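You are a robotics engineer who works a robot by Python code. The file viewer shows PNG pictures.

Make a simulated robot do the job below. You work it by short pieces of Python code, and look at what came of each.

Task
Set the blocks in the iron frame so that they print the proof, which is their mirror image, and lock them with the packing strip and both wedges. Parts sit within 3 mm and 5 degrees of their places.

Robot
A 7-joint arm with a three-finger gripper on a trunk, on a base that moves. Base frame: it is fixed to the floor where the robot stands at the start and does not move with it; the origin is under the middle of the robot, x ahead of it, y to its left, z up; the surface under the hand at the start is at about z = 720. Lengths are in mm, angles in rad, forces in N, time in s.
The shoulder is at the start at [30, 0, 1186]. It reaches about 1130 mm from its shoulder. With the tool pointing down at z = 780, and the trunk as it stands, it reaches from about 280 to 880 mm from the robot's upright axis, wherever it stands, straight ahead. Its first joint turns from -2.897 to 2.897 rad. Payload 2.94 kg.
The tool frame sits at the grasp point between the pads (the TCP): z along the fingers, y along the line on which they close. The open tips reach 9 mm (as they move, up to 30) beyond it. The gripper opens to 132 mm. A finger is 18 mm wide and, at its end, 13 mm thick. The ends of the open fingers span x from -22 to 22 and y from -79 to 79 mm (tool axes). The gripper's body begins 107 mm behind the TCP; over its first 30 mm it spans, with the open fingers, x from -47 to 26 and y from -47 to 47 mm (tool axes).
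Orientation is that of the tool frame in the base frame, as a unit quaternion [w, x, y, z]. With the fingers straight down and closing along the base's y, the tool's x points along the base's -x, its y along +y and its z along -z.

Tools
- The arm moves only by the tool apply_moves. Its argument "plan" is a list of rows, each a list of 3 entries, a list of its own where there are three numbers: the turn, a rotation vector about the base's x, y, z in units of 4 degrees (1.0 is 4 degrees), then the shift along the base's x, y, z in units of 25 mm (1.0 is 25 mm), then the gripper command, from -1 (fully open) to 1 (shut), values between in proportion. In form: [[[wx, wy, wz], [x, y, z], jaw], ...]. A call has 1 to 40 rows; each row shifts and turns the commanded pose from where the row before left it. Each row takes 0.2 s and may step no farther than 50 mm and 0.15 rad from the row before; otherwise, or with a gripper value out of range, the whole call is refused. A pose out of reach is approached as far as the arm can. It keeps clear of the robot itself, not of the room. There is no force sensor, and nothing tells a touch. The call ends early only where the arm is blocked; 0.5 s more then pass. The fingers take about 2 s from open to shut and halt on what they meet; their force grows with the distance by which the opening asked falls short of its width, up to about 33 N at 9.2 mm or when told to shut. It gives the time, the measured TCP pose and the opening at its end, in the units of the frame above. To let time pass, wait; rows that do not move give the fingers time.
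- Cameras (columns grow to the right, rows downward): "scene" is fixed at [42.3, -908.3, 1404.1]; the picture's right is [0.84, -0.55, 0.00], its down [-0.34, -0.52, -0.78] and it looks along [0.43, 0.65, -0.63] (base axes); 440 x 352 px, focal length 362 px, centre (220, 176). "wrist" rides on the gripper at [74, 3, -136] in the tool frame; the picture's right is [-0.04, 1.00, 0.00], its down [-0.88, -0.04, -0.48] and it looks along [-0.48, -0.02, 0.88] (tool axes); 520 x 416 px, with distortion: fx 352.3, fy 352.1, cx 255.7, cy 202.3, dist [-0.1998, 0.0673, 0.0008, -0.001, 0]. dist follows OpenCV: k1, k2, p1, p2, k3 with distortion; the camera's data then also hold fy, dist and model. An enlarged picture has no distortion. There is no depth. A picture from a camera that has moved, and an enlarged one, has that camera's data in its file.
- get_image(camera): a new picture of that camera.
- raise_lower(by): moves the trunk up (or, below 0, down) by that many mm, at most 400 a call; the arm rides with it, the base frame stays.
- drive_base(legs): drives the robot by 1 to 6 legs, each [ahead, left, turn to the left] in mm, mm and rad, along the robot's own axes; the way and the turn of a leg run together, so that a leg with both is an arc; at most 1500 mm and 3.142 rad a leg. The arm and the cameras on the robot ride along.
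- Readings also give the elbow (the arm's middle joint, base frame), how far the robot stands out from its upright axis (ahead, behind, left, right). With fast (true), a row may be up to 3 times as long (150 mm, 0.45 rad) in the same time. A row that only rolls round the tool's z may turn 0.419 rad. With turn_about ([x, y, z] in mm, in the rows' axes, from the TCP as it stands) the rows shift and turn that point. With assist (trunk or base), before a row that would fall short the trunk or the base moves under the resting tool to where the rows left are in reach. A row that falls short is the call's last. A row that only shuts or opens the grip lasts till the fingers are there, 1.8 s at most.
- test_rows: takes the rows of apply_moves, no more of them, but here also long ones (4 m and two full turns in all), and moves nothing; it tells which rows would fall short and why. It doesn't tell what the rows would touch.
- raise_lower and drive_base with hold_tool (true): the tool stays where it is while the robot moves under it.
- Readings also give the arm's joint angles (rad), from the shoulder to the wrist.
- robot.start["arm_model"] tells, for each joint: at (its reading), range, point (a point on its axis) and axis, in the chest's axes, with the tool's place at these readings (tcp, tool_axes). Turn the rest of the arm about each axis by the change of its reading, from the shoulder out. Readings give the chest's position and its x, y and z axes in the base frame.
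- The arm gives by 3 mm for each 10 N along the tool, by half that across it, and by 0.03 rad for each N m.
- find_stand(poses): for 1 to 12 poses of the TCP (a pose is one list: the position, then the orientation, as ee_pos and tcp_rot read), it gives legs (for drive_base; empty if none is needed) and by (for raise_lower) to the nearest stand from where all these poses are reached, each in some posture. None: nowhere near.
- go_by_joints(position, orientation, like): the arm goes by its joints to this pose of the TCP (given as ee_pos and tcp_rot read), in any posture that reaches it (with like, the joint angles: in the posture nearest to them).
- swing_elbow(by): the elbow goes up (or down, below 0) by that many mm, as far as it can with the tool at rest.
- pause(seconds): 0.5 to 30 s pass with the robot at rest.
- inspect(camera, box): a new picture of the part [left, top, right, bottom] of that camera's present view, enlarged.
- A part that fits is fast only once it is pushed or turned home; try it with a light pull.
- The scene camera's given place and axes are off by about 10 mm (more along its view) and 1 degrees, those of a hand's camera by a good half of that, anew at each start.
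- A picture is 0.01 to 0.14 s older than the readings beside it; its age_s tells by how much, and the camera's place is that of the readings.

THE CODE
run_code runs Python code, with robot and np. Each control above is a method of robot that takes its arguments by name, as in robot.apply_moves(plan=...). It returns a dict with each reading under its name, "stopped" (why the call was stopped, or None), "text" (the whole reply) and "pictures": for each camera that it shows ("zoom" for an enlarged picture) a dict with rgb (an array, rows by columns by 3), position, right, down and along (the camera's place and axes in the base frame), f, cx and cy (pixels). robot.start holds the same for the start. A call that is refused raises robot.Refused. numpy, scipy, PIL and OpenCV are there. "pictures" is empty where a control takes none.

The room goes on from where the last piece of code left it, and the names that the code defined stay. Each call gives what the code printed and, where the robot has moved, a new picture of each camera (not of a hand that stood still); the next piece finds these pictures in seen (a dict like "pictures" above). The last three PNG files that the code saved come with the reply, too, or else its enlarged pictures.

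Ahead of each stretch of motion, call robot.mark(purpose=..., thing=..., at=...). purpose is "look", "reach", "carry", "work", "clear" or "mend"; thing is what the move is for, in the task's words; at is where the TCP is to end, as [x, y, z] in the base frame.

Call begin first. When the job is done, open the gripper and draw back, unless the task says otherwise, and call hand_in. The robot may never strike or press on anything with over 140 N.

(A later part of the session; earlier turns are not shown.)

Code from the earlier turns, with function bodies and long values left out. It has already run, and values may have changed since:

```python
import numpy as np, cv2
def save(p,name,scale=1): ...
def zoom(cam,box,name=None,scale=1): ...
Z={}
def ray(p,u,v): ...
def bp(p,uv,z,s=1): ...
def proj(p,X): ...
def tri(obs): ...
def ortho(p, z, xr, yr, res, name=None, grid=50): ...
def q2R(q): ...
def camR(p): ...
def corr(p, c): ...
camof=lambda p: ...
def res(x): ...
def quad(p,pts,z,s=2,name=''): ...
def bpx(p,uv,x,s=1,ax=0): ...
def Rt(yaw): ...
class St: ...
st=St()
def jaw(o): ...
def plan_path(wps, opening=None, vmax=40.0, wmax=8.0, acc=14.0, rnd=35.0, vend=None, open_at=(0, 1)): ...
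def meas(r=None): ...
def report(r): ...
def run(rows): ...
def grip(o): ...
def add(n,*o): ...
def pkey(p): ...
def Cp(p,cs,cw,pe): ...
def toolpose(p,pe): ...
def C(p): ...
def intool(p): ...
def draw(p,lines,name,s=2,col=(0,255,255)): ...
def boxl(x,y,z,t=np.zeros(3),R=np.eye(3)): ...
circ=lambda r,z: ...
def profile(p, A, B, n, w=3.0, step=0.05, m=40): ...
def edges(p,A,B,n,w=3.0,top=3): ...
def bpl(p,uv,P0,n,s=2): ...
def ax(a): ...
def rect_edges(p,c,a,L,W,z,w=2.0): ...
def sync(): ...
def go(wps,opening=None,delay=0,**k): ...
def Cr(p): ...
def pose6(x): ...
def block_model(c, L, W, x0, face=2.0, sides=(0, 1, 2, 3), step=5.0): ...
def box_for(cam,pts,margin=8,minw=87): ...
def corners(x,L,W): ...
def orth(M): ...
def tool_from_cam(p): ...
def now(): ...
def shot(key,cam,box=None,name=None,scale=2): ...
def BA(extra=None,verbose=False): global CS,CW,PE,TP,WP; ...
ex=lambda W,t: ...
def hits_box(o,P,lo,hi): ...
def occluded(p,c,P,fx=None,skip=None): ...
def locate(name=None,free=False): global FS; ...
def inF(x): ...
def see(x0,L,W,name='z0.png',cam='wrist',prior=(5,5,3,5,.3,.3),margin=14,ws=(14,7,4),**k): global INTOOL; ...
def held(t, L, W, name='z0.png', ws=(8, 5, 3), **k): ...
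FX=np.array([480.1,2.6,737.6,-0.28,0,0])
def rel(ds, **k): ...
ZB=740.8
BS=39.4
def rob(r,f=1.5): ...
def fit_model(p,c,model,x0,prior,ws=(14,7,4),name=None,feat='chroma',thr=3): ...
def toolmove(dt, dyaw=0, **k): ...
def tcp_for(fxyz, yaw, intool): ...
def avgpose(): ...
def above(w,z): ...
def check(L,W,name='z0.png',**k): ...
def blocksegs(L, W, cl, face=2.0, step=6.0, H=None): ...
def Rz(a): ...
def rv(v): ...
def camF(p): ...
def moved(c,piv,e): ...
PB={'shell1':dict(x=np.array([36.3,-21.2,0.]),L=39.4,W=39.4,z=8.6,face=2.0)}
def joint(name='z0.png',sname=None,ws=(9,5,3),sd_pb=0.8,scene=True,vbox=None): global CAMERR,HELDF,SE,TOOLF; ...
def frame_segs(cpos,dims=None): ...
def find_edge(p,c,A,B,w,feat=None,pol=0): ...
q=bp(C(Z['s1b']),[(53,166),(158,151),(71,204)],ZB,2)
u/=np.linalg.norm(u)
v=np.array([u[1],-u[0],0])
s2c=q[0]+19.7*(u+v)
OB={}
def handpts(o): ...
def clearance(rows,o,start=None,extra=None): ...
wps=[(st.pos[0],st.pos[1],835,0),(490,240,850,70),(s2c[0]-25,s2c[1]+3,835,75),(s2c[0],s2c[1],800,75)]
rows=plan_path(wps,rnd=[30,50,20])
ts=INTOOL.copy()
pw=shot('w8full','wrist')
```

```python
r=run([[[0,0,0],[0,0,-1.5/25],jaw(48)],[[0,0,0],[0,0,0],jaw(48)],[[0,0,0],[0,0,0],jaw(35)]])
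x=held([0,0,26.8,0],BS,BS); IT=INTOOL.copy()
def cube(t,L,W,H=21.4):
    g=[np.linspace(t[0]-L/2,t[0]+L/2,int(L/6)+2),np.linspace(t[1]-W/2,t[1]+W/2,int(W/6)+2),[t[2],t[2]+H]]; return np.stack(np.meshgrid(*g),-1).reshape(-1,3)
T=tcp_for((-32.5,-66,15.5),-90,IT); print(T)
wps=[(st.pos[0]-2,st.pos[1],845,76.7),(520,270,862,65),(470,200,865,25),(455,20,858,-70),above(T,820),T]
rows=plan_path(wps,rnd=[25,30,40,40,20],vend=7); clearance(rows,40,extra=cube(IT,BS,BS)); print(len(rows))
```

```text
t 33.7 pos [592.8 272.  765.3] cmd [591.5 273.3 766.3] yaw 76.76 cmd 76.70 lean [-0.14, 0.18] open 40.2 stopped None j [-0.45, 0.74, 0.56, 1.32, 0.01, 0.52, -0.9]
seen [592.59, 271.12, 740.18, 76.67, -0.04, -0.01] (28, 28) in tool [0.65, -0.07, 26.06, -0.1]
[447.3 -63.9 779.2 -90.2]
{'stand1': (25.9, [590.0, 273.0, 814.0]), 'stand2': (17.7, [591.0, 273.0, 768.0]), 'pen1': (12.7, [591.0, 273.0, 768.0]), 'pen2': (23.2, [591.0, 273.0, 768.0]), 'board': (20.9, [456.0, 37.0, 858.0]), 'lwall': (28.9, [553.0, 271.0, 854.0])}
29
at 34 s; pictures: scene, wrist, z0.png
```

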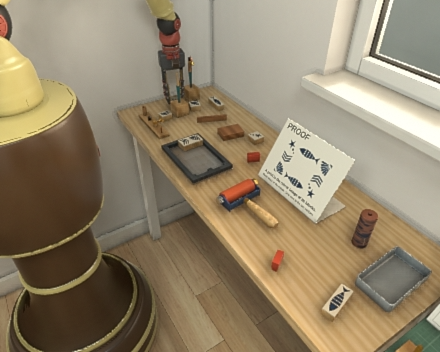

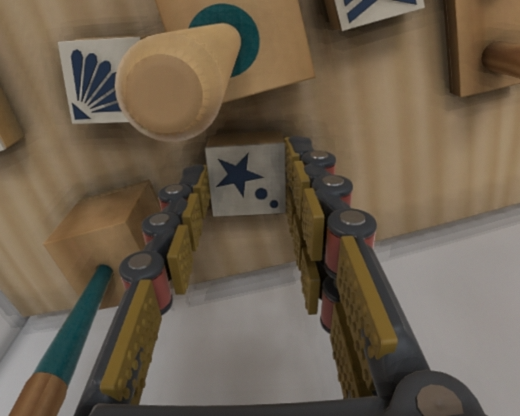

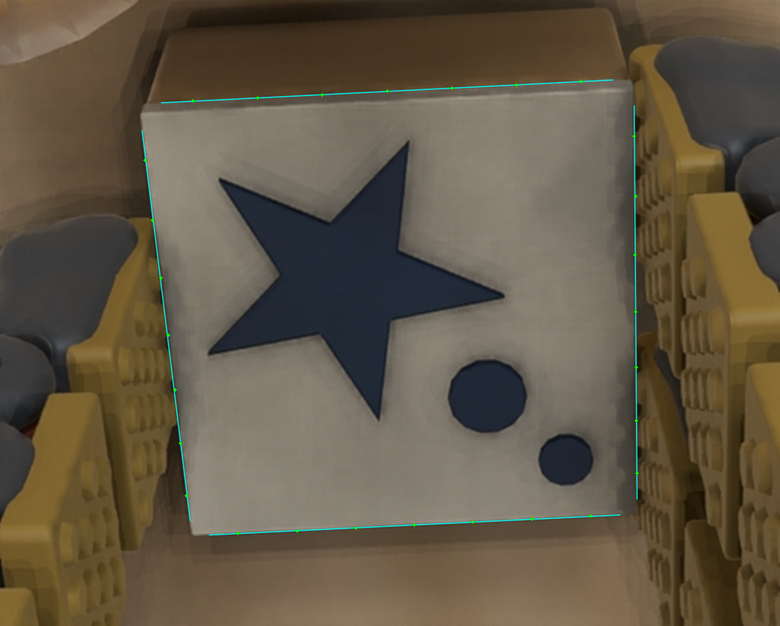

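```python
T=tcp_for((-33.5,-65,17.0),-90,IT); wps[-2:]=[above(T,822),T]
robot.mark(purpose='carry',thing='star block',at=[float(a) for a in tcp_for((-36,-20.5,16),-90,IT)[:3]])
r=go(wps,rnd=[25,30,40,40,20],vend=7)
HB=dict(t=IT.copy(),L=BS,W=BS,face=2.0)
x=joint('z0.png','z1.png',ws=(7,4,2.5))
```

```text
t 39.8 pos [448.8 -64.5 783.1] cmd [446.4 -62.9 780.7] yaw -89.84 cmd -90.18 lean [-0.16, -0.32] open 40.2 stopped None j [0.15, 0.36, 0.8, 1.79, -0.02, 0.19, 1.44]
inliers {'w:F': [32, 32], 'w:shell1': [18, 18], 'w:H': [24, 24], 'w:chev2': [14, 14], 's:chev2': [4, 7], 's:H': [16, 16], 's:F': [25, 27], 's:shell1': [2, 7]}
cam err [0.67, -1.32, -0.52, -0.16, 0.14, 0.08] scene [0.13, 0.09, 0.22, -0.06, -0.05, -0.03]
tool [-30.26, -66.69, 44.09, -89.57] lean [-0.4, -0.42] cmd [-33.43, -65.65, 43.06]
   shell1 [36.51, -20.87, -0.12, 8.56] sd [0.1, 0.23]
   chev2 [1.07, -20.5, -0.15, 8.59] sd [0.1, 0.23]
HELD [-30.52, -66.13, 18.15, -89.64] tilt [0.07, -0.08] in tool [0.75, -0.08, 25.94, -0.06]
at 40 s; pictures: scene, wrist, z0.png, z1.png
```

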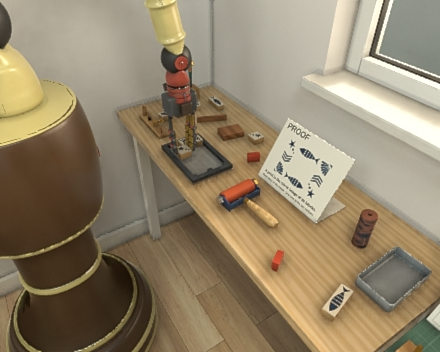

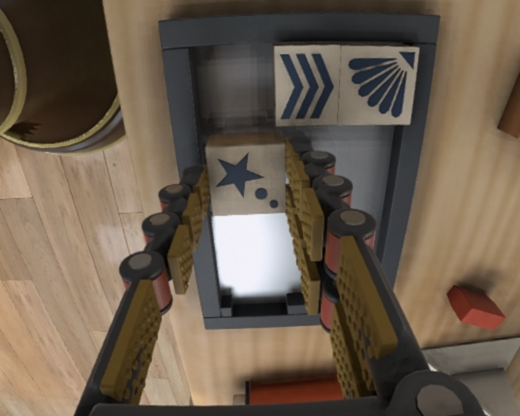

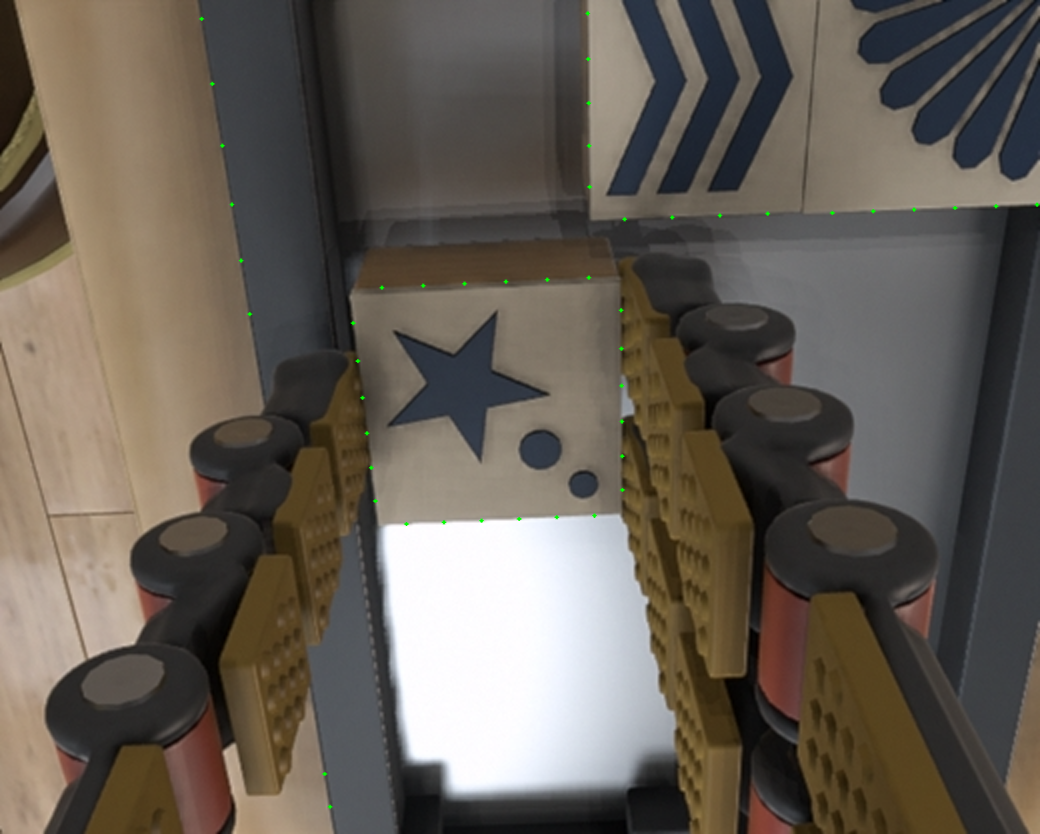

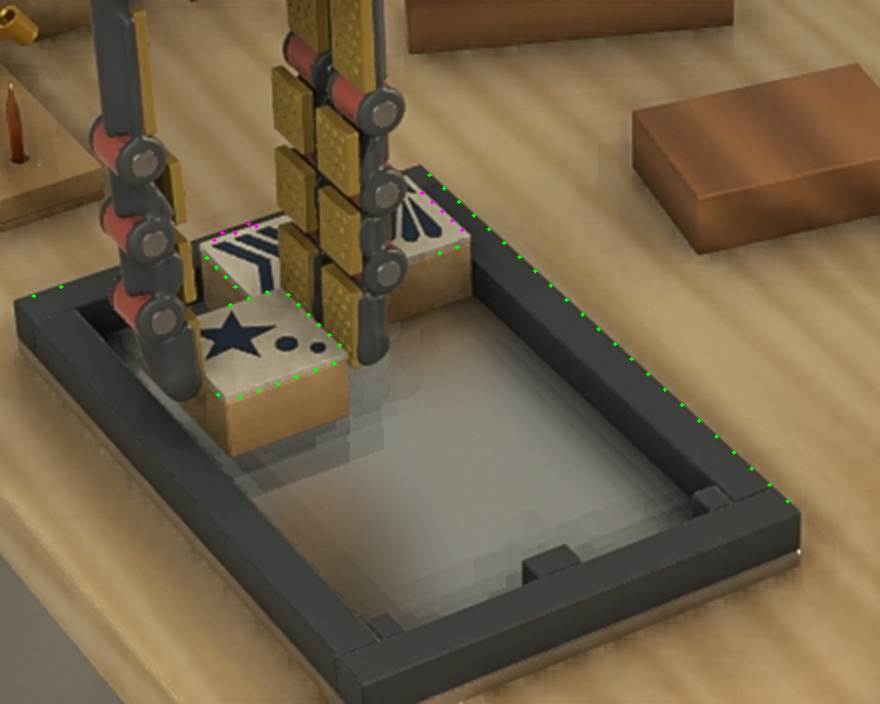

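```python
r=rel([(-5.5,3.3,-1.2,-0.4)],vmax=4,acc=3)
x=joint('z0.png',None,ws=(7,4,2.5))
```

```text
t 40.7 pos [441.9 -60.9 780.4] cmd [440.9 -59.6 779.5] yaw -90.49 cmd -90.58 lean [0.16, 0.16] open 40.2 stopped None j [0.15, 0.36, 0.81, 1.8, 0.02, 0.17, 1.41]
inliers {'w:F': [35, 35], 'w:shell1': [18, 18], 'w:H': [24, 24], 'w:chev2': [11, 11], 's:chev2': [4, 6], 's:H': [15, 16], 's:F': [26, 27], 's:shell1': [4, 10]}
cam err [-0.56, -0.33, 0.04, -0.11, 0.15, 0.1] scene [0.11, 0.07, 0.19, -0.14, -0.07, -0.08]
tool [-36.33, -64.01, 42.41, -90.03] lean [-0.03, -0.03] cmd [-38.93, -62.35, 41.86]
   shell1 [36.45, -21.08, -0.15, 8.59] sd [0.1, 0.23]
   chev2 [1.03, -20.73, -0.13, 8.59] sd [0.1, 0.23]
HELD [-36.42, -63.32, 16.38, -90.08] tilt [-0.17, -0.41] in tool [0.71, -0.07, 26.03, -0.05]
at 41 s; pictures: scene, wrist, z0.png
```

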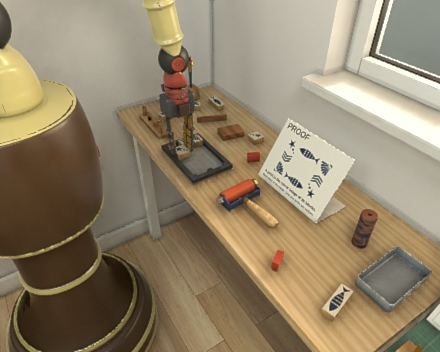

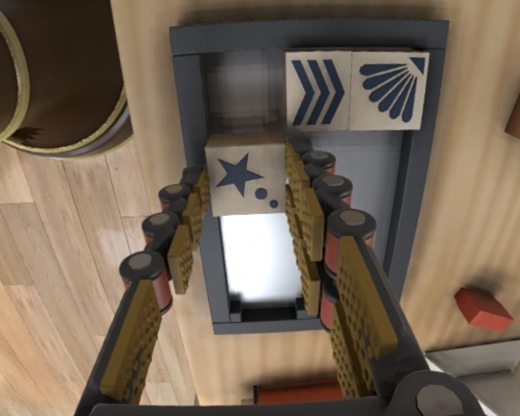

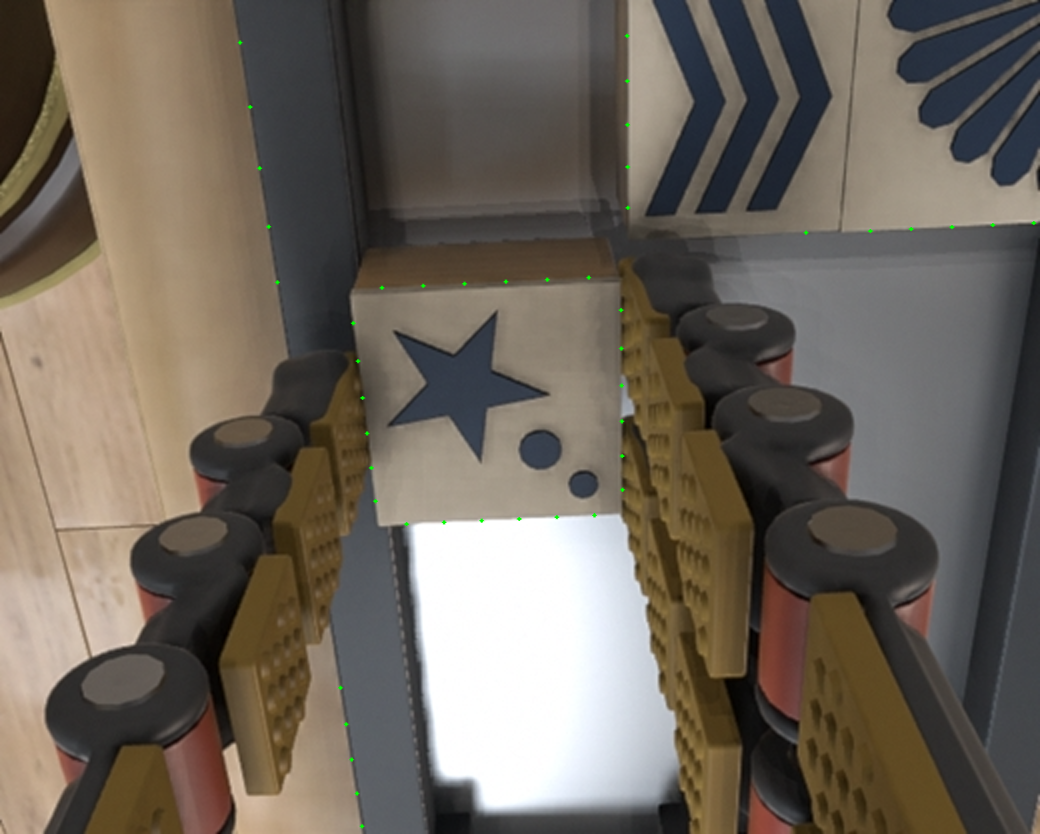

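```python
r=rel([(0.5,20,0.4),(0.5,42.6,-0.2)],vmax=9,acc=4,rnd=10)
x=joint('z0.png',None,ws=(7,4,2.5))
```

```text
t 42.5 pos [442.  -18.6 780.4] cmd [441.6 -17.  779.3] yaw -90.49 cmd -90.58 lean [0.24, 0.08] open 40.2 stopped None j [0.05, 0.35, 0.82, 1.81, 0.01, 0.16, 1.52]
inliers {'w:F': [30, 30], 'w:shell1': [15, 15], 'w:H': [23, 24], 'w:chev2': [1, 1], 's:chev2': [1, 1], 's:H': [16, 17], 's:F': [26, 26], 's:shell1': [10, 16]}
cam err [-0.5, -1.49, 0.25, -0.13, 0.22, 0.2] scene [-0.06, -0.14, 0.28, -0.18, -0.14, -0.06]
tool [-36.36, -21.26, 42.21, -90.03] lean [-0.0, -0.06] cmd [-38.43, -19.75, 41.66]
   shell1 [36.46, -20.9, -0.18, 8.66] sd [0.11, 0.28]
   chev2 [1.03, -20.56, -0.09, 8.62] sd [0.8, 0.32]
HELD [-36.42, -20.58, 16.15, -90.08] tilt [-0.08, -0.12] in tool [0.71, -0.06, 26.06, -0.05]
at 43 s; pictures: scene, wrist, z0.png
```

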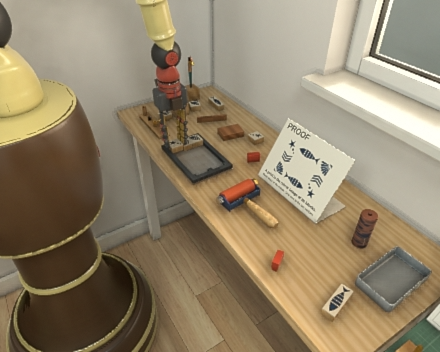

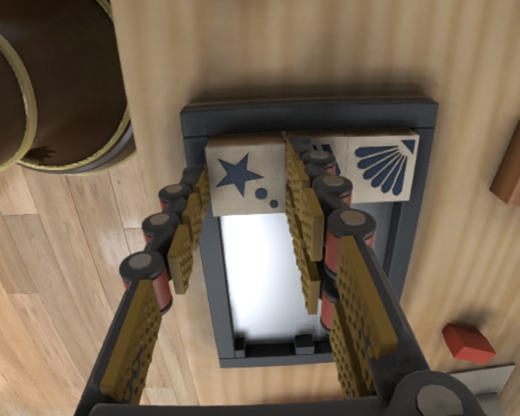

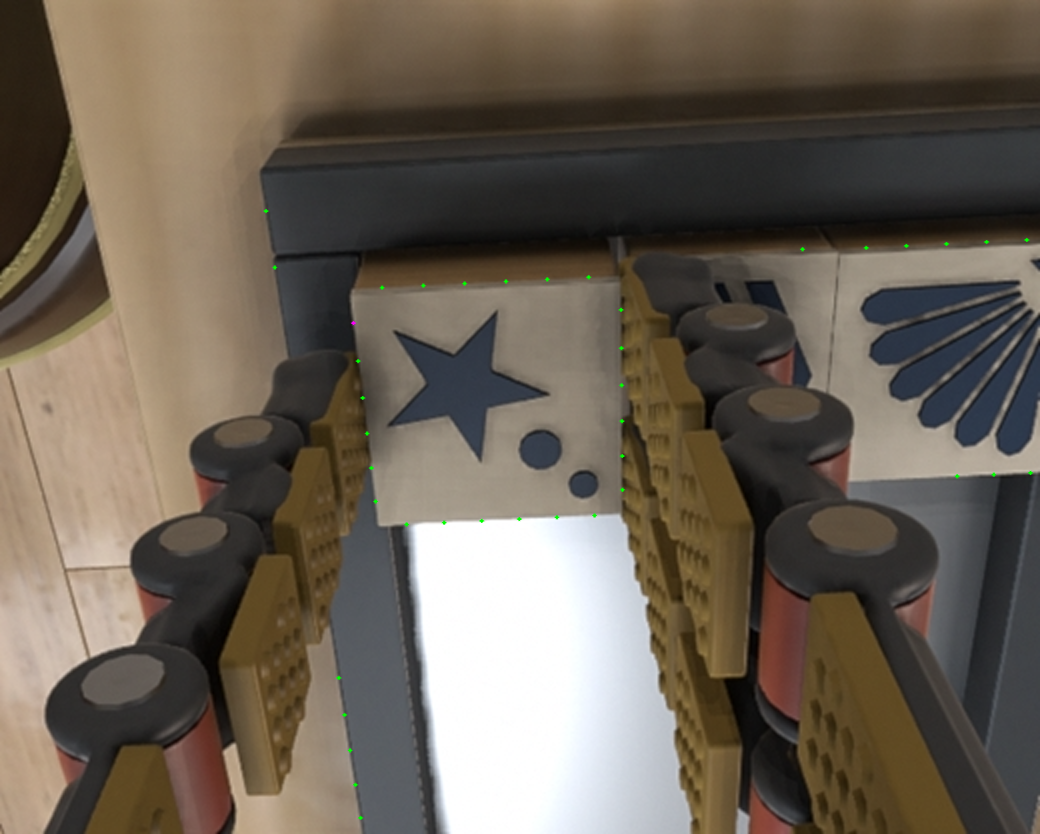

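```python
robot.mark(purpose='clear',thing='star block',at=[442,-17,820])
r=grip(46)
PB['star2']=dict(x=np.array([-36.3,-20.6,0]),L=BS,W=BS,z=8.6,face=2.0,sdz=2); HB=None
x=joint('z0.png','z1.png',ws=(7,4,2.5)); PB['star2']['sdz']=.15
```

```text
t 43.6 pos [440.9 -18.4 779.7] cmd [441.6 -17.  779.3] yaw -90.49 cmd -90.58 lean [0.16, -0.0] open 45.9 stopped None j [0.05, 0.35, 0.82, 1.81, 0.01, 0.16, 1.52]
inliers {'w:F': [33, 33], 'w:shell1': [15, 15], 'w:star2': [17, 18], 'w:chev2': [1, 1], 's:star2': [10, 19], 's:chev2': [7, 7], 's:F': [27, 29], 's:shell1': [10, 16]}
cam err [0.66, -0.42, -1.3, -0.13, -0.17, 0.15] scene [0.58, 0.35, -0.31, -0.19, -0.07, -0.14]
tool [-37.54, -21.16, 41.81, -89.96] lean [0.22, -0.16] cmd [-38.43, -19.75, 41.66]
   shell1 [36.35, -20.99, -0.16, 8.58] sd [0.11, 0.23]
   chev2 [0.6, -20.62, -0.13, 8.57] sd [0.2, 0.27]
   star2 [-34.7, -20.43, -0.1, 8.45] sd [0.11, 0.22]
at 44 s; pictures: scene, wrist, z0.png, z1.png
```

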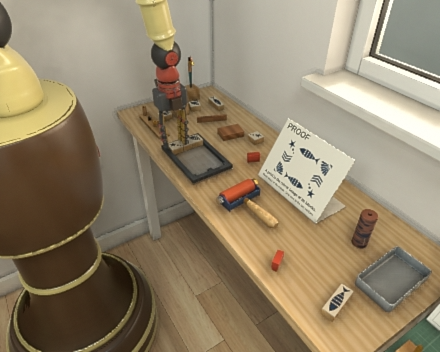

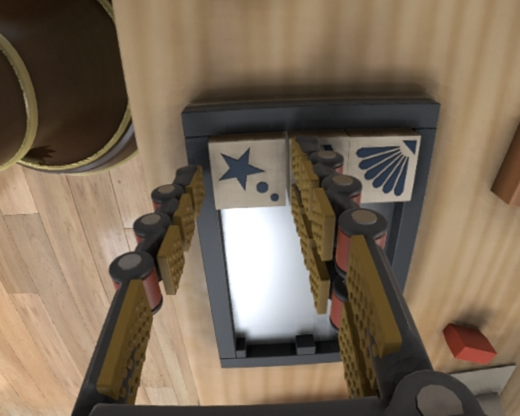

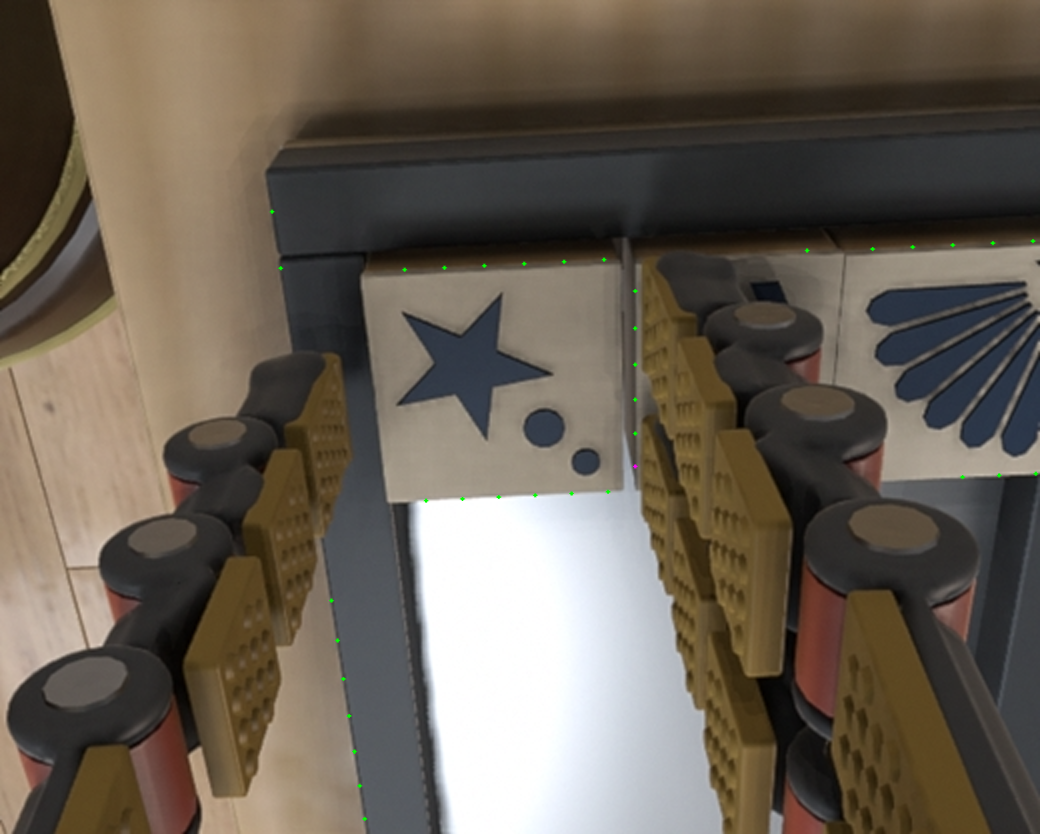

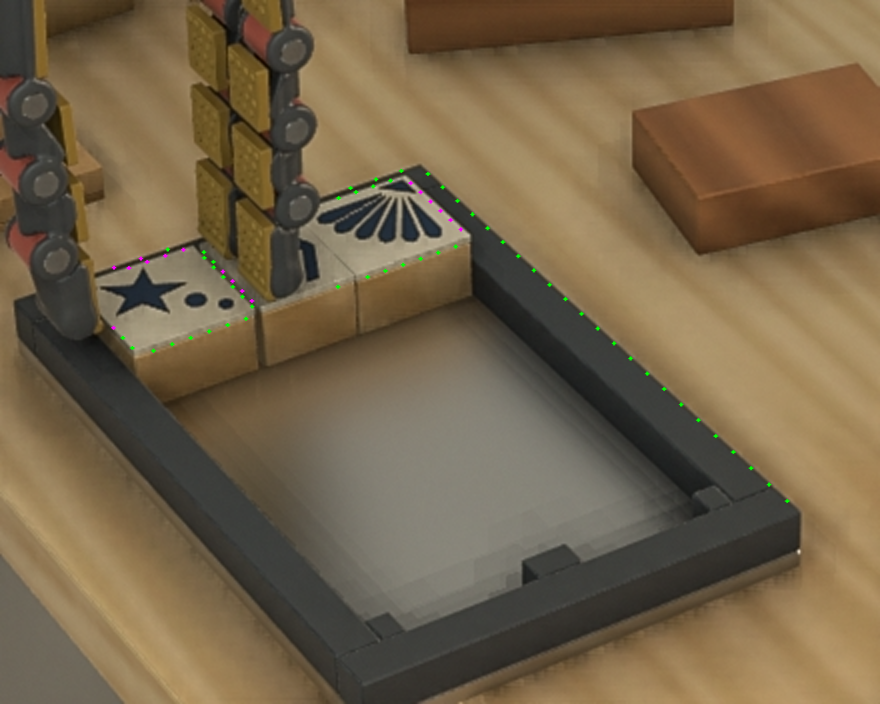

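```python
PB['star2']['x']=np.array([-36.35,-20.5,0]); PB['chev2']['x']=np.array([1.0,-20.6,-0.1]); SE=np.array([0.1,0.05,0.2,-0.1,-0.05,-0.05])
BIAS=np.array([2.0,-0.9,0.6])
def tcp_for(fxyz,yaw,intool):
    t,R=pose6(FX); y=yaw+FX[3]-intool[3]-0.3
    return np.r_[t+R@np.array(fxyz,float)-Rt(y)@np.array(intool[:3])-BIAS,y]
f2=np.array([724.3,174.2])-BIAS[:2]*0.5
wps=[(st.pos[0],st.pos[1],822,-90.6),(680,90,830,-92),(f2[0],f2[1]-4,815,-93),(f2[0],f2[1],785,-93)]
rows=plan_path(wps,rnd=[25,50,20]); clearance(rows,46); clearance([[[0,0,0],[0,0,-20/25/2],0]]*2,40,start=wps[-1])
robot.mark(purpose='reach',thing='fish block',at=[float(f2[0]),float(f2[1]),766])
r=go(wps,rnd=[25,50,20],opening=40,delay=4)
x=see([724.5,174.2,ZB,87.1],79.4,27.4,prior=(5,5,1.5,5,.2,.2),ws=(14,7,3))
```

```text
{'pen2': (21.3, [723.0, 175.0, 785.0])}
{'pen2': (11.5, [723.0, 175.0, 765.0])}
t 46.9 pos [726.  176.5 785.2] cmd [723.3 174.6 785. ] yaw -93.08 cmd -93.00 lean [-0.32, 0.17] open 40.5 stopped None j [-0.25, 0.91, 0.44, 1.06, 0.0, 0.73, 1.87]
seen [726.1, 176.26, 741.01, 86.94, 0.62, 0.02] (38, 38) in tool [-0.53, -0.9, 44.7, -0.06]
at 47 s; pictures: scene, wrist, z0.png
```

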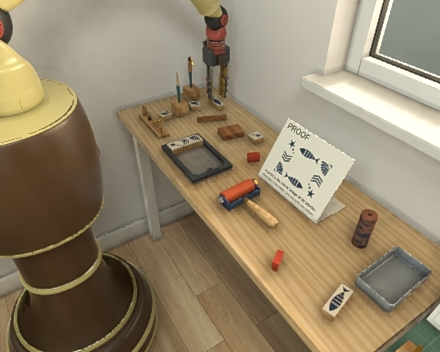

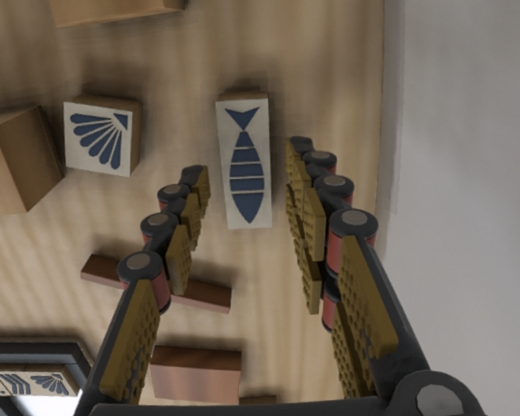

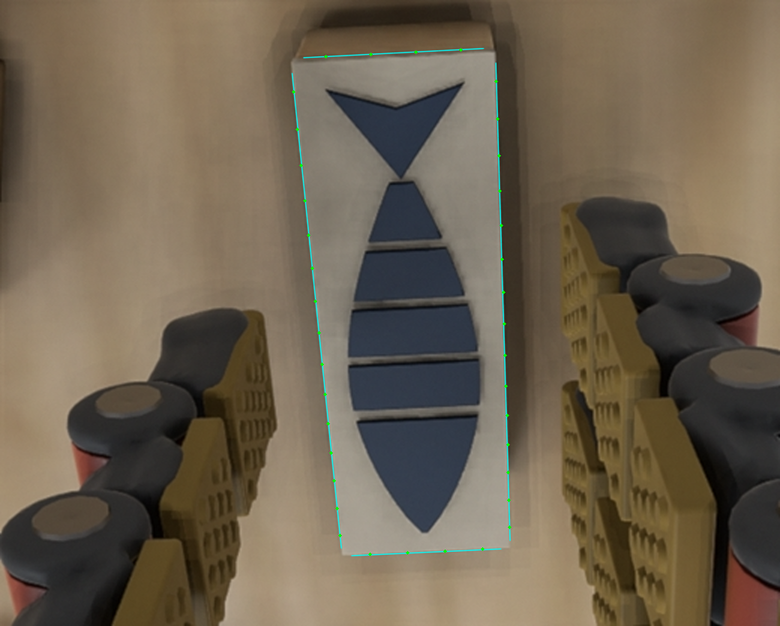

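```python
ts=INTOOL.copy()
xs2b=see([642,201.5,ZB,-16.8],BS,BS,None,prior=(5,5,1.5,5,.2,.2),ws=(20,8,4))
r=toolmove((ts[0],ts[1],ts[2]-25.0),ts[3],vmax=12,acc=5)
r=grip(23.0)
x=held([0,0,25,0],79.4,27.4); IT=INTOOL.copy()
```

```text
seen [644.85, 203.66, 740.78, -16.93, 0.09, 0.03] (28, 28) in tool [22.58, -83.48, 45.3, -13.93]
t 48.0 pos [721.9 174.8 766.5] cmd [722.4 174.2 765.3] yaw -93.08 cmd -93.06 lean [-0.16, 0.17] open 40.5 stopped None j [-0.24, 0.94, 0.44, 1.05, 0.0, 0.71, 1.86]
t 49.0 pos [722.6 174.5 764.7] cmd [722.4 174.2 765.3] yaw -93.08 cmd -93.06 lean [-0.32, 0.01] open 27.6 stopped None j [-0.24, 0.94, 0.44, 1.05, 0.0, 0.71, 1.86]
seen [723.58, 175.9, 741.46, -93.21, 1.0, 0.26] (37, 38) in tool [1.63, -0.06, 24.2, -0.24]
at 49 s; pictures: scene, wrist, z0.png
```

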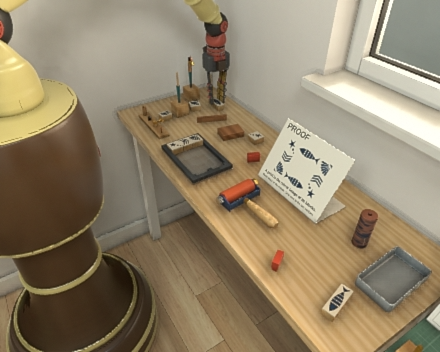

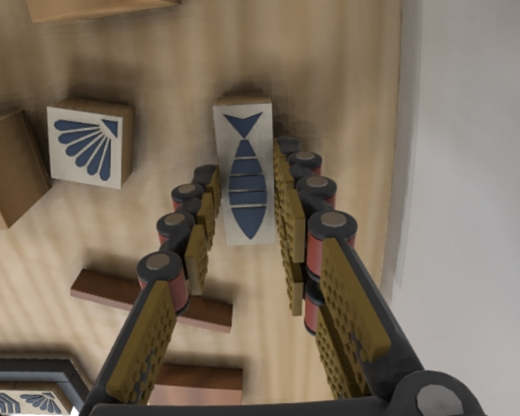

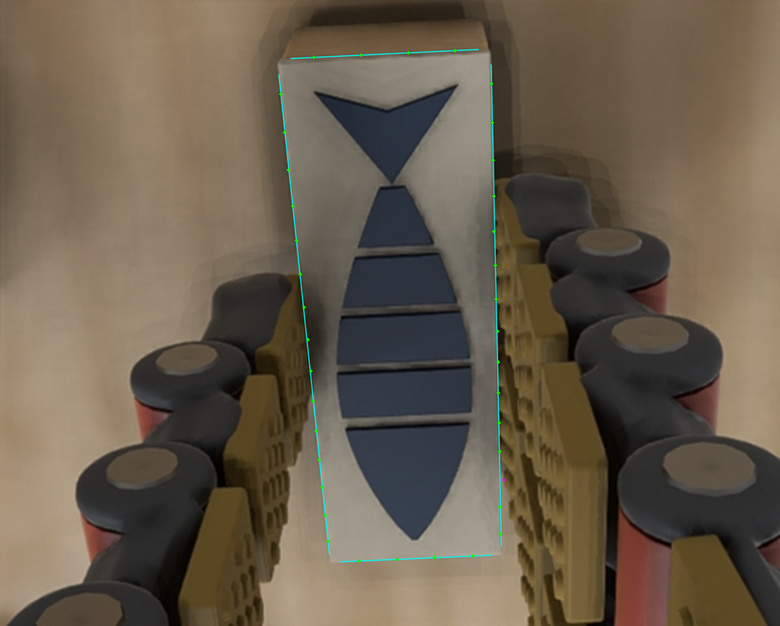

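```python
FLN=78.8
x=held(IT,FLN,27.4,None); IT=INTOOL.copy()
T=tcp_for((38.5,-84.5,12.4),-90,IT)
robot.mark(purpose='carry',thing='fish block',at=[float(a) for a in tcp_for((42.3,-79.5,8.6),-90,IT)[:3]])
wps=[(st.pos[0],st.pos[1]-2,818,st.yaw),above(T,822),T]
rows=plan_path(wps,rnd=[25,25],vend=7); clearance(rows,28,extra=cube(IT,FLN,27.4))
r=run(rows)
HB=dict(t=IT.copy(),L=FLN,W=27.4,face=2.0)
x=joint('z0.png',None,ws=(7,4,2.5),vbox=[90,20,420,284])
```

```text
seen [723.59, 176.16, 741.69, -93.17, 0.25, 0.19] (37, 38) in tool [1.89, -0.07, 23.97, -0.2]
{'pen2': (10.8, [722.0, 174.0, 768.0])}
t 52.5 pos [517.4 -85.6 773.7] cmd [516.2 -83.1 773.4] yaw -90.16 cmd -90.38 lean [-0.16, 0.16] open 27.6 stopped None j [0.18, 0.48, 0.74, 1.61, 0.0, 0.3, 1.4]
inliers {'w:F': [27, 27], 'w:H': [30, 32], 'w:shell1': [12, 12], 'w:star2': [24, 24], 'w:chev2': [14, 14], 's:star2': [22, 24], 's:chev2': [14, 14], 's:F': [14, 22], 's:shell1': [4, 4], 's:H': [17, 19]}
cam err [-1.78, -1.15, -0.54, -0.17, -0.16, 0.19] scene [0.66, 1.02, -0.54, -0.23, 0.03, -0.09]
tool [38.98, -86.64, 35.48, -89.72] lean [0.08, -0.13] cmd [36.56, -85.5, 35.77]
   shell1 [36.31, -20.8, -0.2, 8.67] sd [0.08, 0.2]
   chev2 [0.7, -20.4, -0.12, 8.59] sd [0.1, 0.19]
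   star2 [-36.51, -20.31, 0.06, 8.68] sd [0.09, 0.18]
HELD [38.95, -85.18, 11.18, -89.88] tilt [-1.02, -0.68] in tool [1.51, -0.06, 24.29, -0.16]
at 52 s; pictures: scene, wrist, z0.png
```

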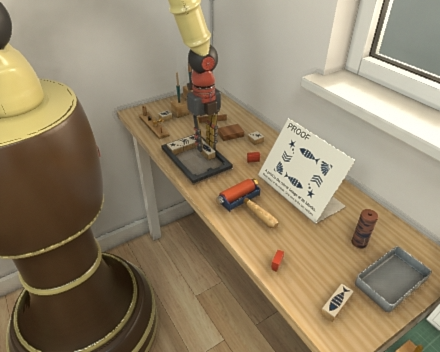

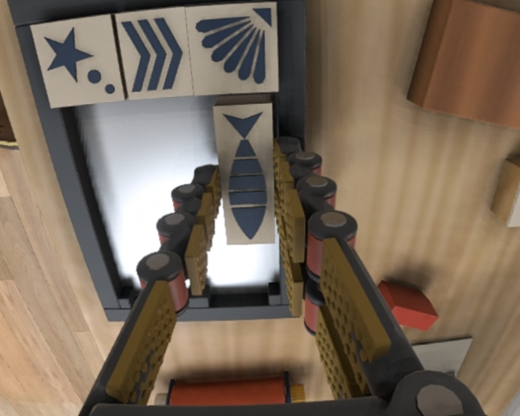

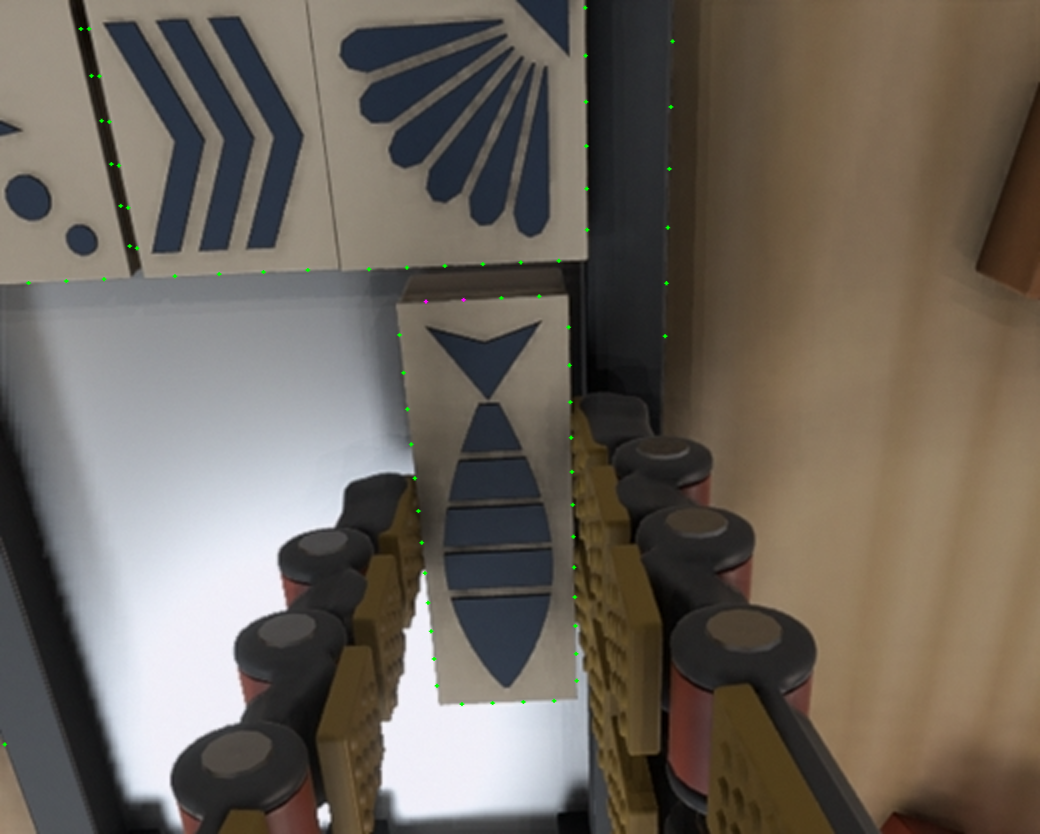

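```python
def settle(n=1): return [[[0,0,0],[0,0,0],jaw(st.open)]]*n
def rel(ds,hold=1,**k):
    R=pose6(FX)[1]; b=st.pos.copy(); y=st.yaw
    return run(plan_path([np.r_[b+R@np.array(d[:3],float),y+(d[3] if len(d)>3 else 0)] for d in ds],**k)+settle(hold))
r=rel([(3.5,6.3,-2.0,-0.1)],vmax=3.5,acc=3)
x=joint('z0.png',None,ws=(7,4,2.5),vbox=[90,20,420,284],scene=False)
```

```text
t 53.5 pos [520.1 -79.1 772. ] cmd [519.8 -76.8 771.4] yaw -90.16 cmd -90.48 lean [-0.16, 0.0] open 27.6 stopped None j [0.16, 0.49, 0.74, 1.61, 0.0, 0.3, 1.41]
inliers {'w:star2': [17, 18], 'w:chev2': [14, 14], 'w:F': [28, 28], 'w:shell1': [14, 14], 'w:H': [28, 28]}
cam err [-0.74, -0.32, 0.42, -0.09, -0.32, 0.09] scene [0.66, 1.02, -0.54, -0.23, 0.03, -0.09]
tool [42.0, -80.98, 33.48, -89.8] lean [0.14, -0.08] cmd [40.06, -79.2, 33.77]
   shell1 [36.66, -20.11, 0.08, 8.62] sd [0.08, 0.18]
   chev2 [0.71, -20.6, -0.09, 8.61] sd [0.11, 0.15]
   star2 [-35.48, -20.44, -0.06, 8.56] sd [0.11, 0.12]
HELD [42.03, -79.19, 9.33, -89.93] tilt [-0.14, -0.27] in tool [1.82, -0.02, 24.15, -0.13]
at 54 s; pictures: scene, wrist, z0.png
```

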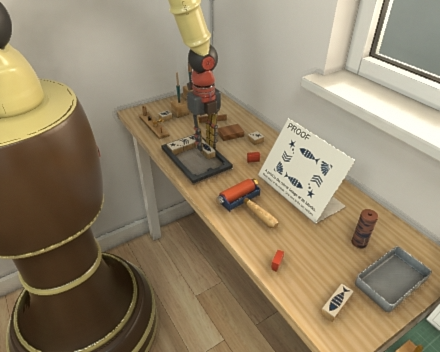

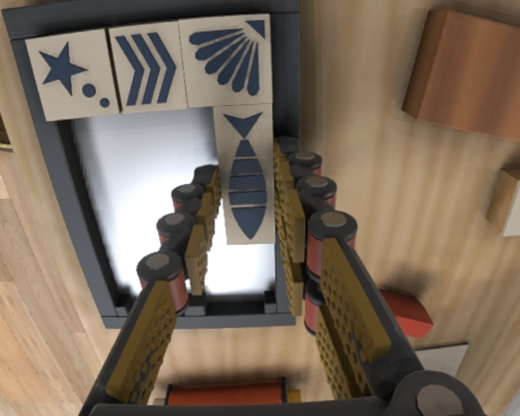

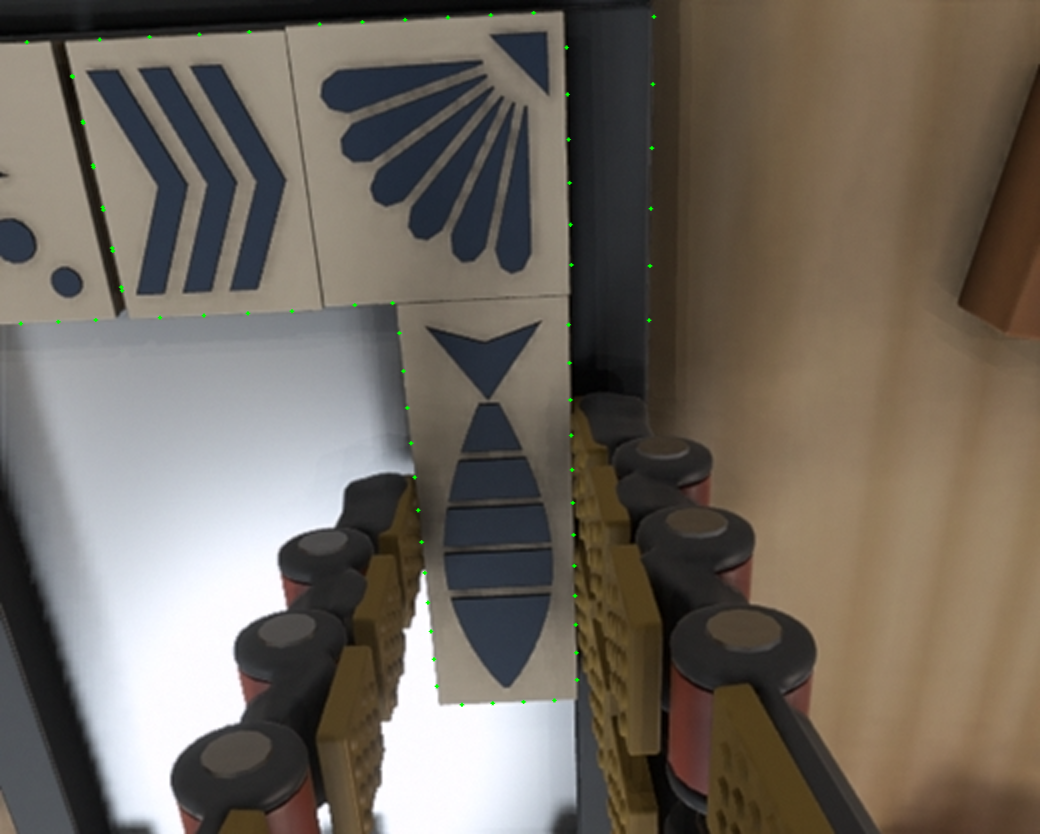

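```python
robot.mark(purpose='clear',thing='fish block',at=[520,-77,805])
r=grip(36)
PB['fish2']=dict(x=np.array([42.2,-79.2,0]),L=27.4,W=FLN,z=8.6,face=2.0); PB['star2']['x'][0]=-36.4; HB=None
bc=np.array([654.3,-30.9])-BIAS[:2]*0.5
robot.mark(purpose='reach',thing='blank block',at=[float(bc[0]),float(bc[1]),766])
wps=[(st.pos[0],st.pos[1],812,st.yaw),(bc[0]-10,bc[1]-3,812,-11),(bc[0],bc[1],784,-11)]
r=go(wps,rnd=[22,20],opening=68,delay=3)
x=see([654.3,-30.9,740,-10.8],78.6,54.8,prior=(5,5,1.5,5,.2,.2),ws=(10,6,3),face=0.3)
```

```text
t 54.8 pos [521.9 -77.8 771. ] cmd [519.8 -76.8 771.4] yaw -90.16 cmd -90.48 lean [-0.32, 0.0] open 36.0 stopped None j [0.16, 0.49, 0.74, 1.61, 0.0, 0.3, 1.41]
t 58.0 pos [655.5 -30.  784.1] cmd [653.3 -30.5 784. ] yaw -10.67 cmd -11.00 lean [-0.47, -0.07] open 67.9 stopped None j [0.05, 0.7, 0.58, 1.31, 0.0, 0.55, 0.14]
seen [653.11, -29.28, 739.87, -10.81, 0.35, 0.1] (50, 50) in tool [1.35, 0.07, 43.97, -0.16]
at 58 s; pictures: scene, wrist, z0.png
```

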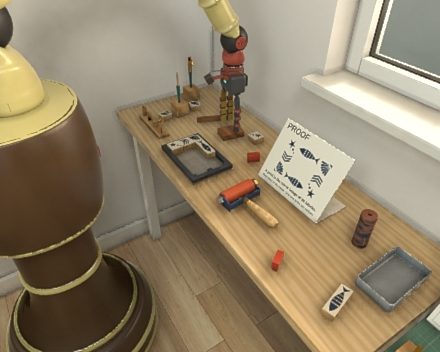

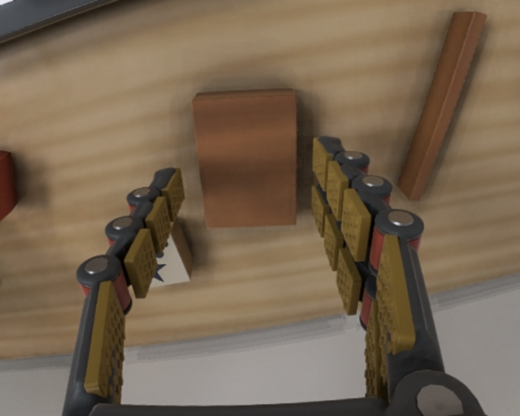

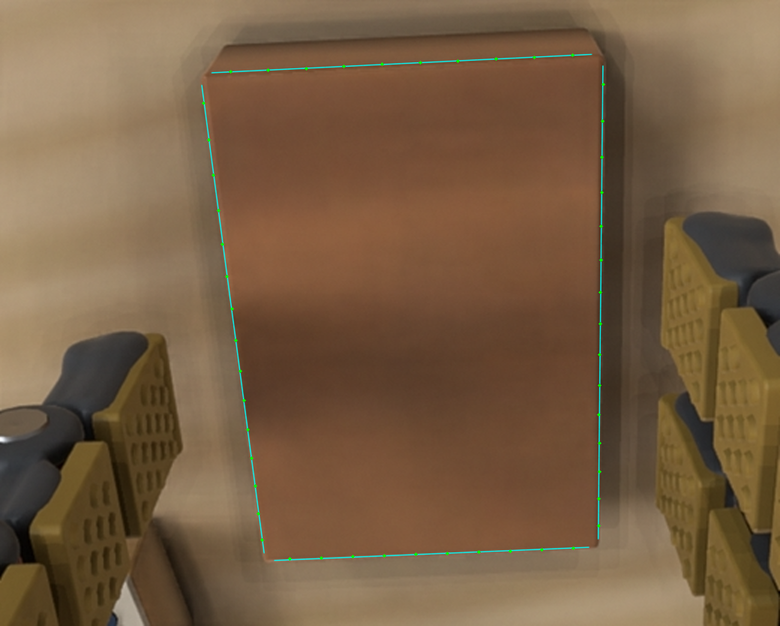

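```python
ts=INTOOL.copy()
shot('w9s','wrist',[330,0,520,215],'z1.png')
r=toolmove((ts[0],ts[1],ts[2]-26.6),ts[3],vmax=12,acc=5)
r=grip(50.5)
x=held([0,0,26,0],78.6,54.8,face=0.3); IT=INTOOL.copy()
```

```text
t 59.5 pos [653.5 -30.7 765.5] cmd [652.  -30.1 766.6] yaw -10.78 cmd -11.16 lean [-0.35, -0.08] open 67.9 stopped None j [0.05, 0.73, 0.59, 1.29, 0.0, 0.53, 0.14]
t 60.5 pos [652.8 -30.9 766.8] cmd [652.  -30.1 766.6] yaw -11.02 cmd -11.16 lean [-0.15, -0.33] open 55.9 stopped None j [0.05, 0.73, 0.59, 1.3, -0.01, 0.52, 0.15]
seen [654.52, -30.24, 740.05, -10.99, 0.25, -0.1] (44, 50) in tool [-0.55, -0.14, 25.96, 0.06]
at 61 s; pictures: scene, wrist, z1.png, z0.png
```

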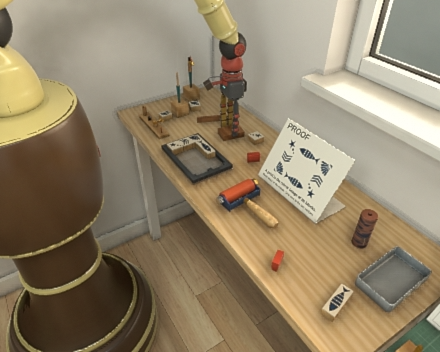

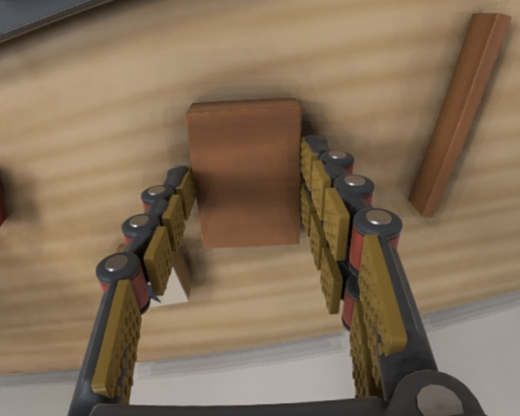

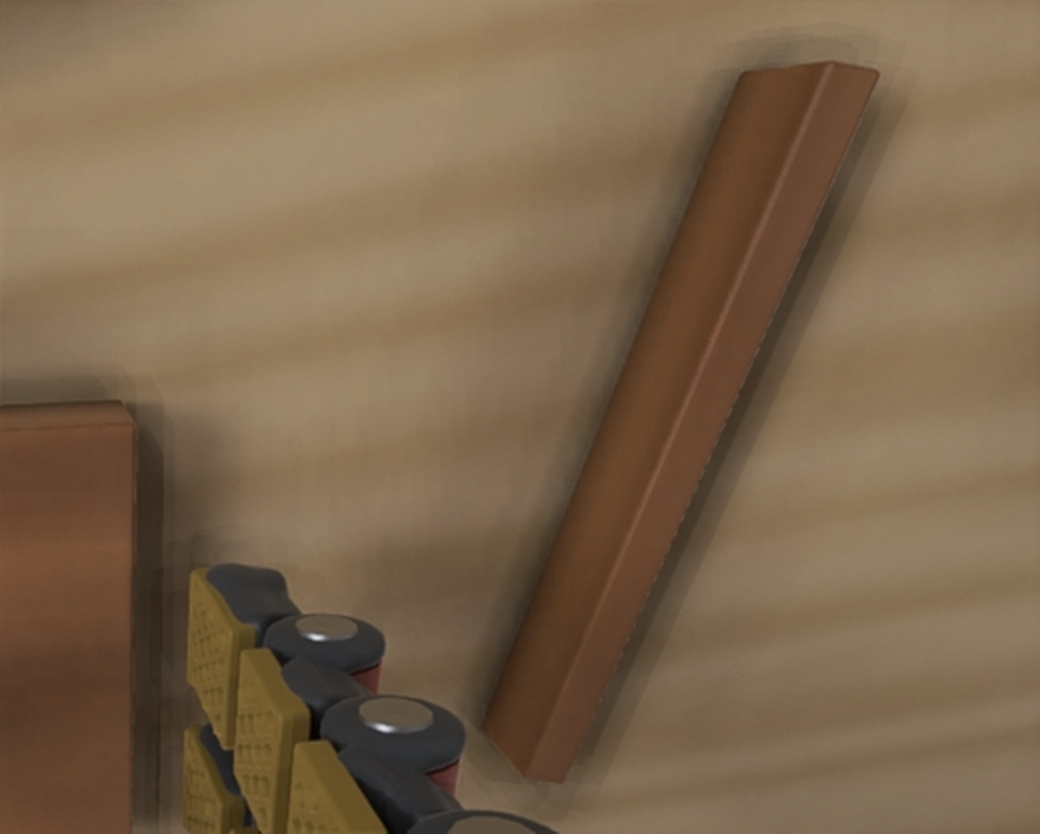

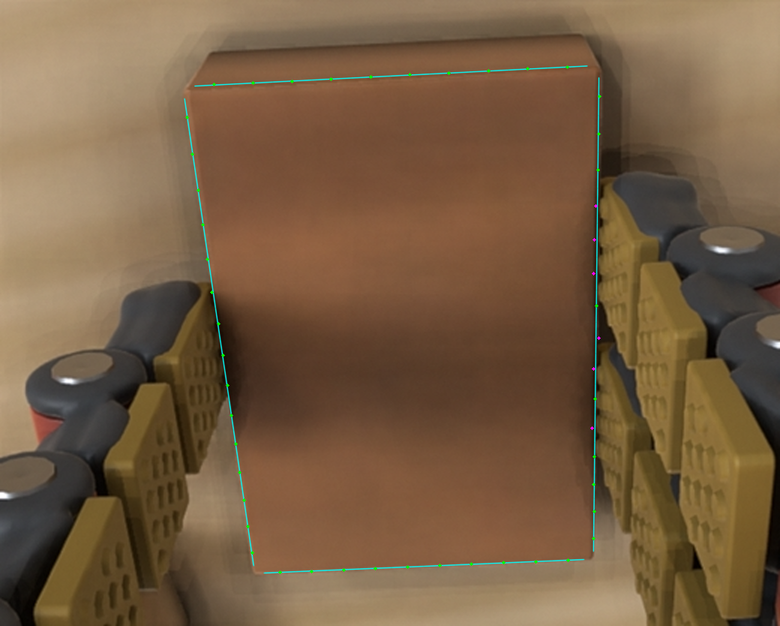

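```python
X=quad(Z['w9s'],[(832,61),(881,69),(563,784),(529,779)],740.8,name='strip'); STRIP=X.copy()
print(bpl(C(Z['w9s']),[(741,72),(484,727)],X[0],np.cross(X[3]-X[0],[0,0,1])/np.linalg.norm(X[3]-X[0])))
T=tcp_for((-17.5,-84,11.8),-90,IT)
robot.mark(purpose='carry',thing='blank block',at=[float(a) for a in tcp_for((-17.5,-79.5,7.8),-90,IT)[:3]])
wps=[(st.pos[0],st.pos[1],818,st.yaw),above(T,822),T]
r=run(plan_path(wps,rnd=[25,22],vend=7)+settle())
HB=dict(t=IT.copy(),L=78.6,W=54.9,face=0.3,H=20.6)
x=joint('z0.png','z1.png',ws=(7,4,2.5),vbox=[90,20,420,284])
```

```text
strip centre [646.9  85.8 740.8] sides [  7.  109.6   6.4 109.4] dirs [  69.1  -22.8 -112.8  157.5]
    [[595.1, 103.6], [597.6, 110.1], [698.6, 67.7], [696.2, 61.8]]
[[595.1 103.6 719.6]
 [696.   61.9 719.6]]
t 64.6 pos [459.2 -81.4 776.1] cmd [460.3 -79.9 774.8] yaw -90.49 cmd -90.64 lean [-0.16, 0.0] open 55.9 stopped None j [0.19, 0.4, 0.82, 1.73, -0.0, 0.2, 1.39]
inliers {'w:F': [34, 34], 'w:fish2': [9, 10], 'w:shell1': [8, 8], 'w:star2': [23, 24], 'w:chev2': [12, 12], 'w:H': [36, 40], 's:chev2': [2, 2], 's:H': [18, 28], 's:F': [19, 24], 's:shell1': [3, 3], 's:star2': [6, 9], 's:fish2': [10, 13]}
cam err [-0.94, -0.34, -0.83, -0.17, 0.12, 0.14] scene [0.93, 1.61, -0.79, -0.29, 0.06, -0.13]
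tool [-19.44, -83.77, 37.6, -90.13] lean [-0.37, -0.29] cmd [-19.36, -82.56, 37.16]
   shell1 [36.48, -19.8, -0.28, 8.68] sd [0.1, 0.21]
   chev2 [0.92, -20.31, -0.06, 8.66] sd [0.09, 0.19]
   star2 [-36.56, -20.19, -0.05, 8.58] sd [0.08, 0.18]
   fish2 [42.21, -79.66, 0.33, 8.68] sd [0.1, 0.36]
HELD [-19.81, -84.39, 12.02, -89.99] tilt [-0.58, 0.18] in tool [-0.49, -0.2, 25.58, 0.14]
at 65 s; pictures: scene, wrist, z0.png, z1.png
```

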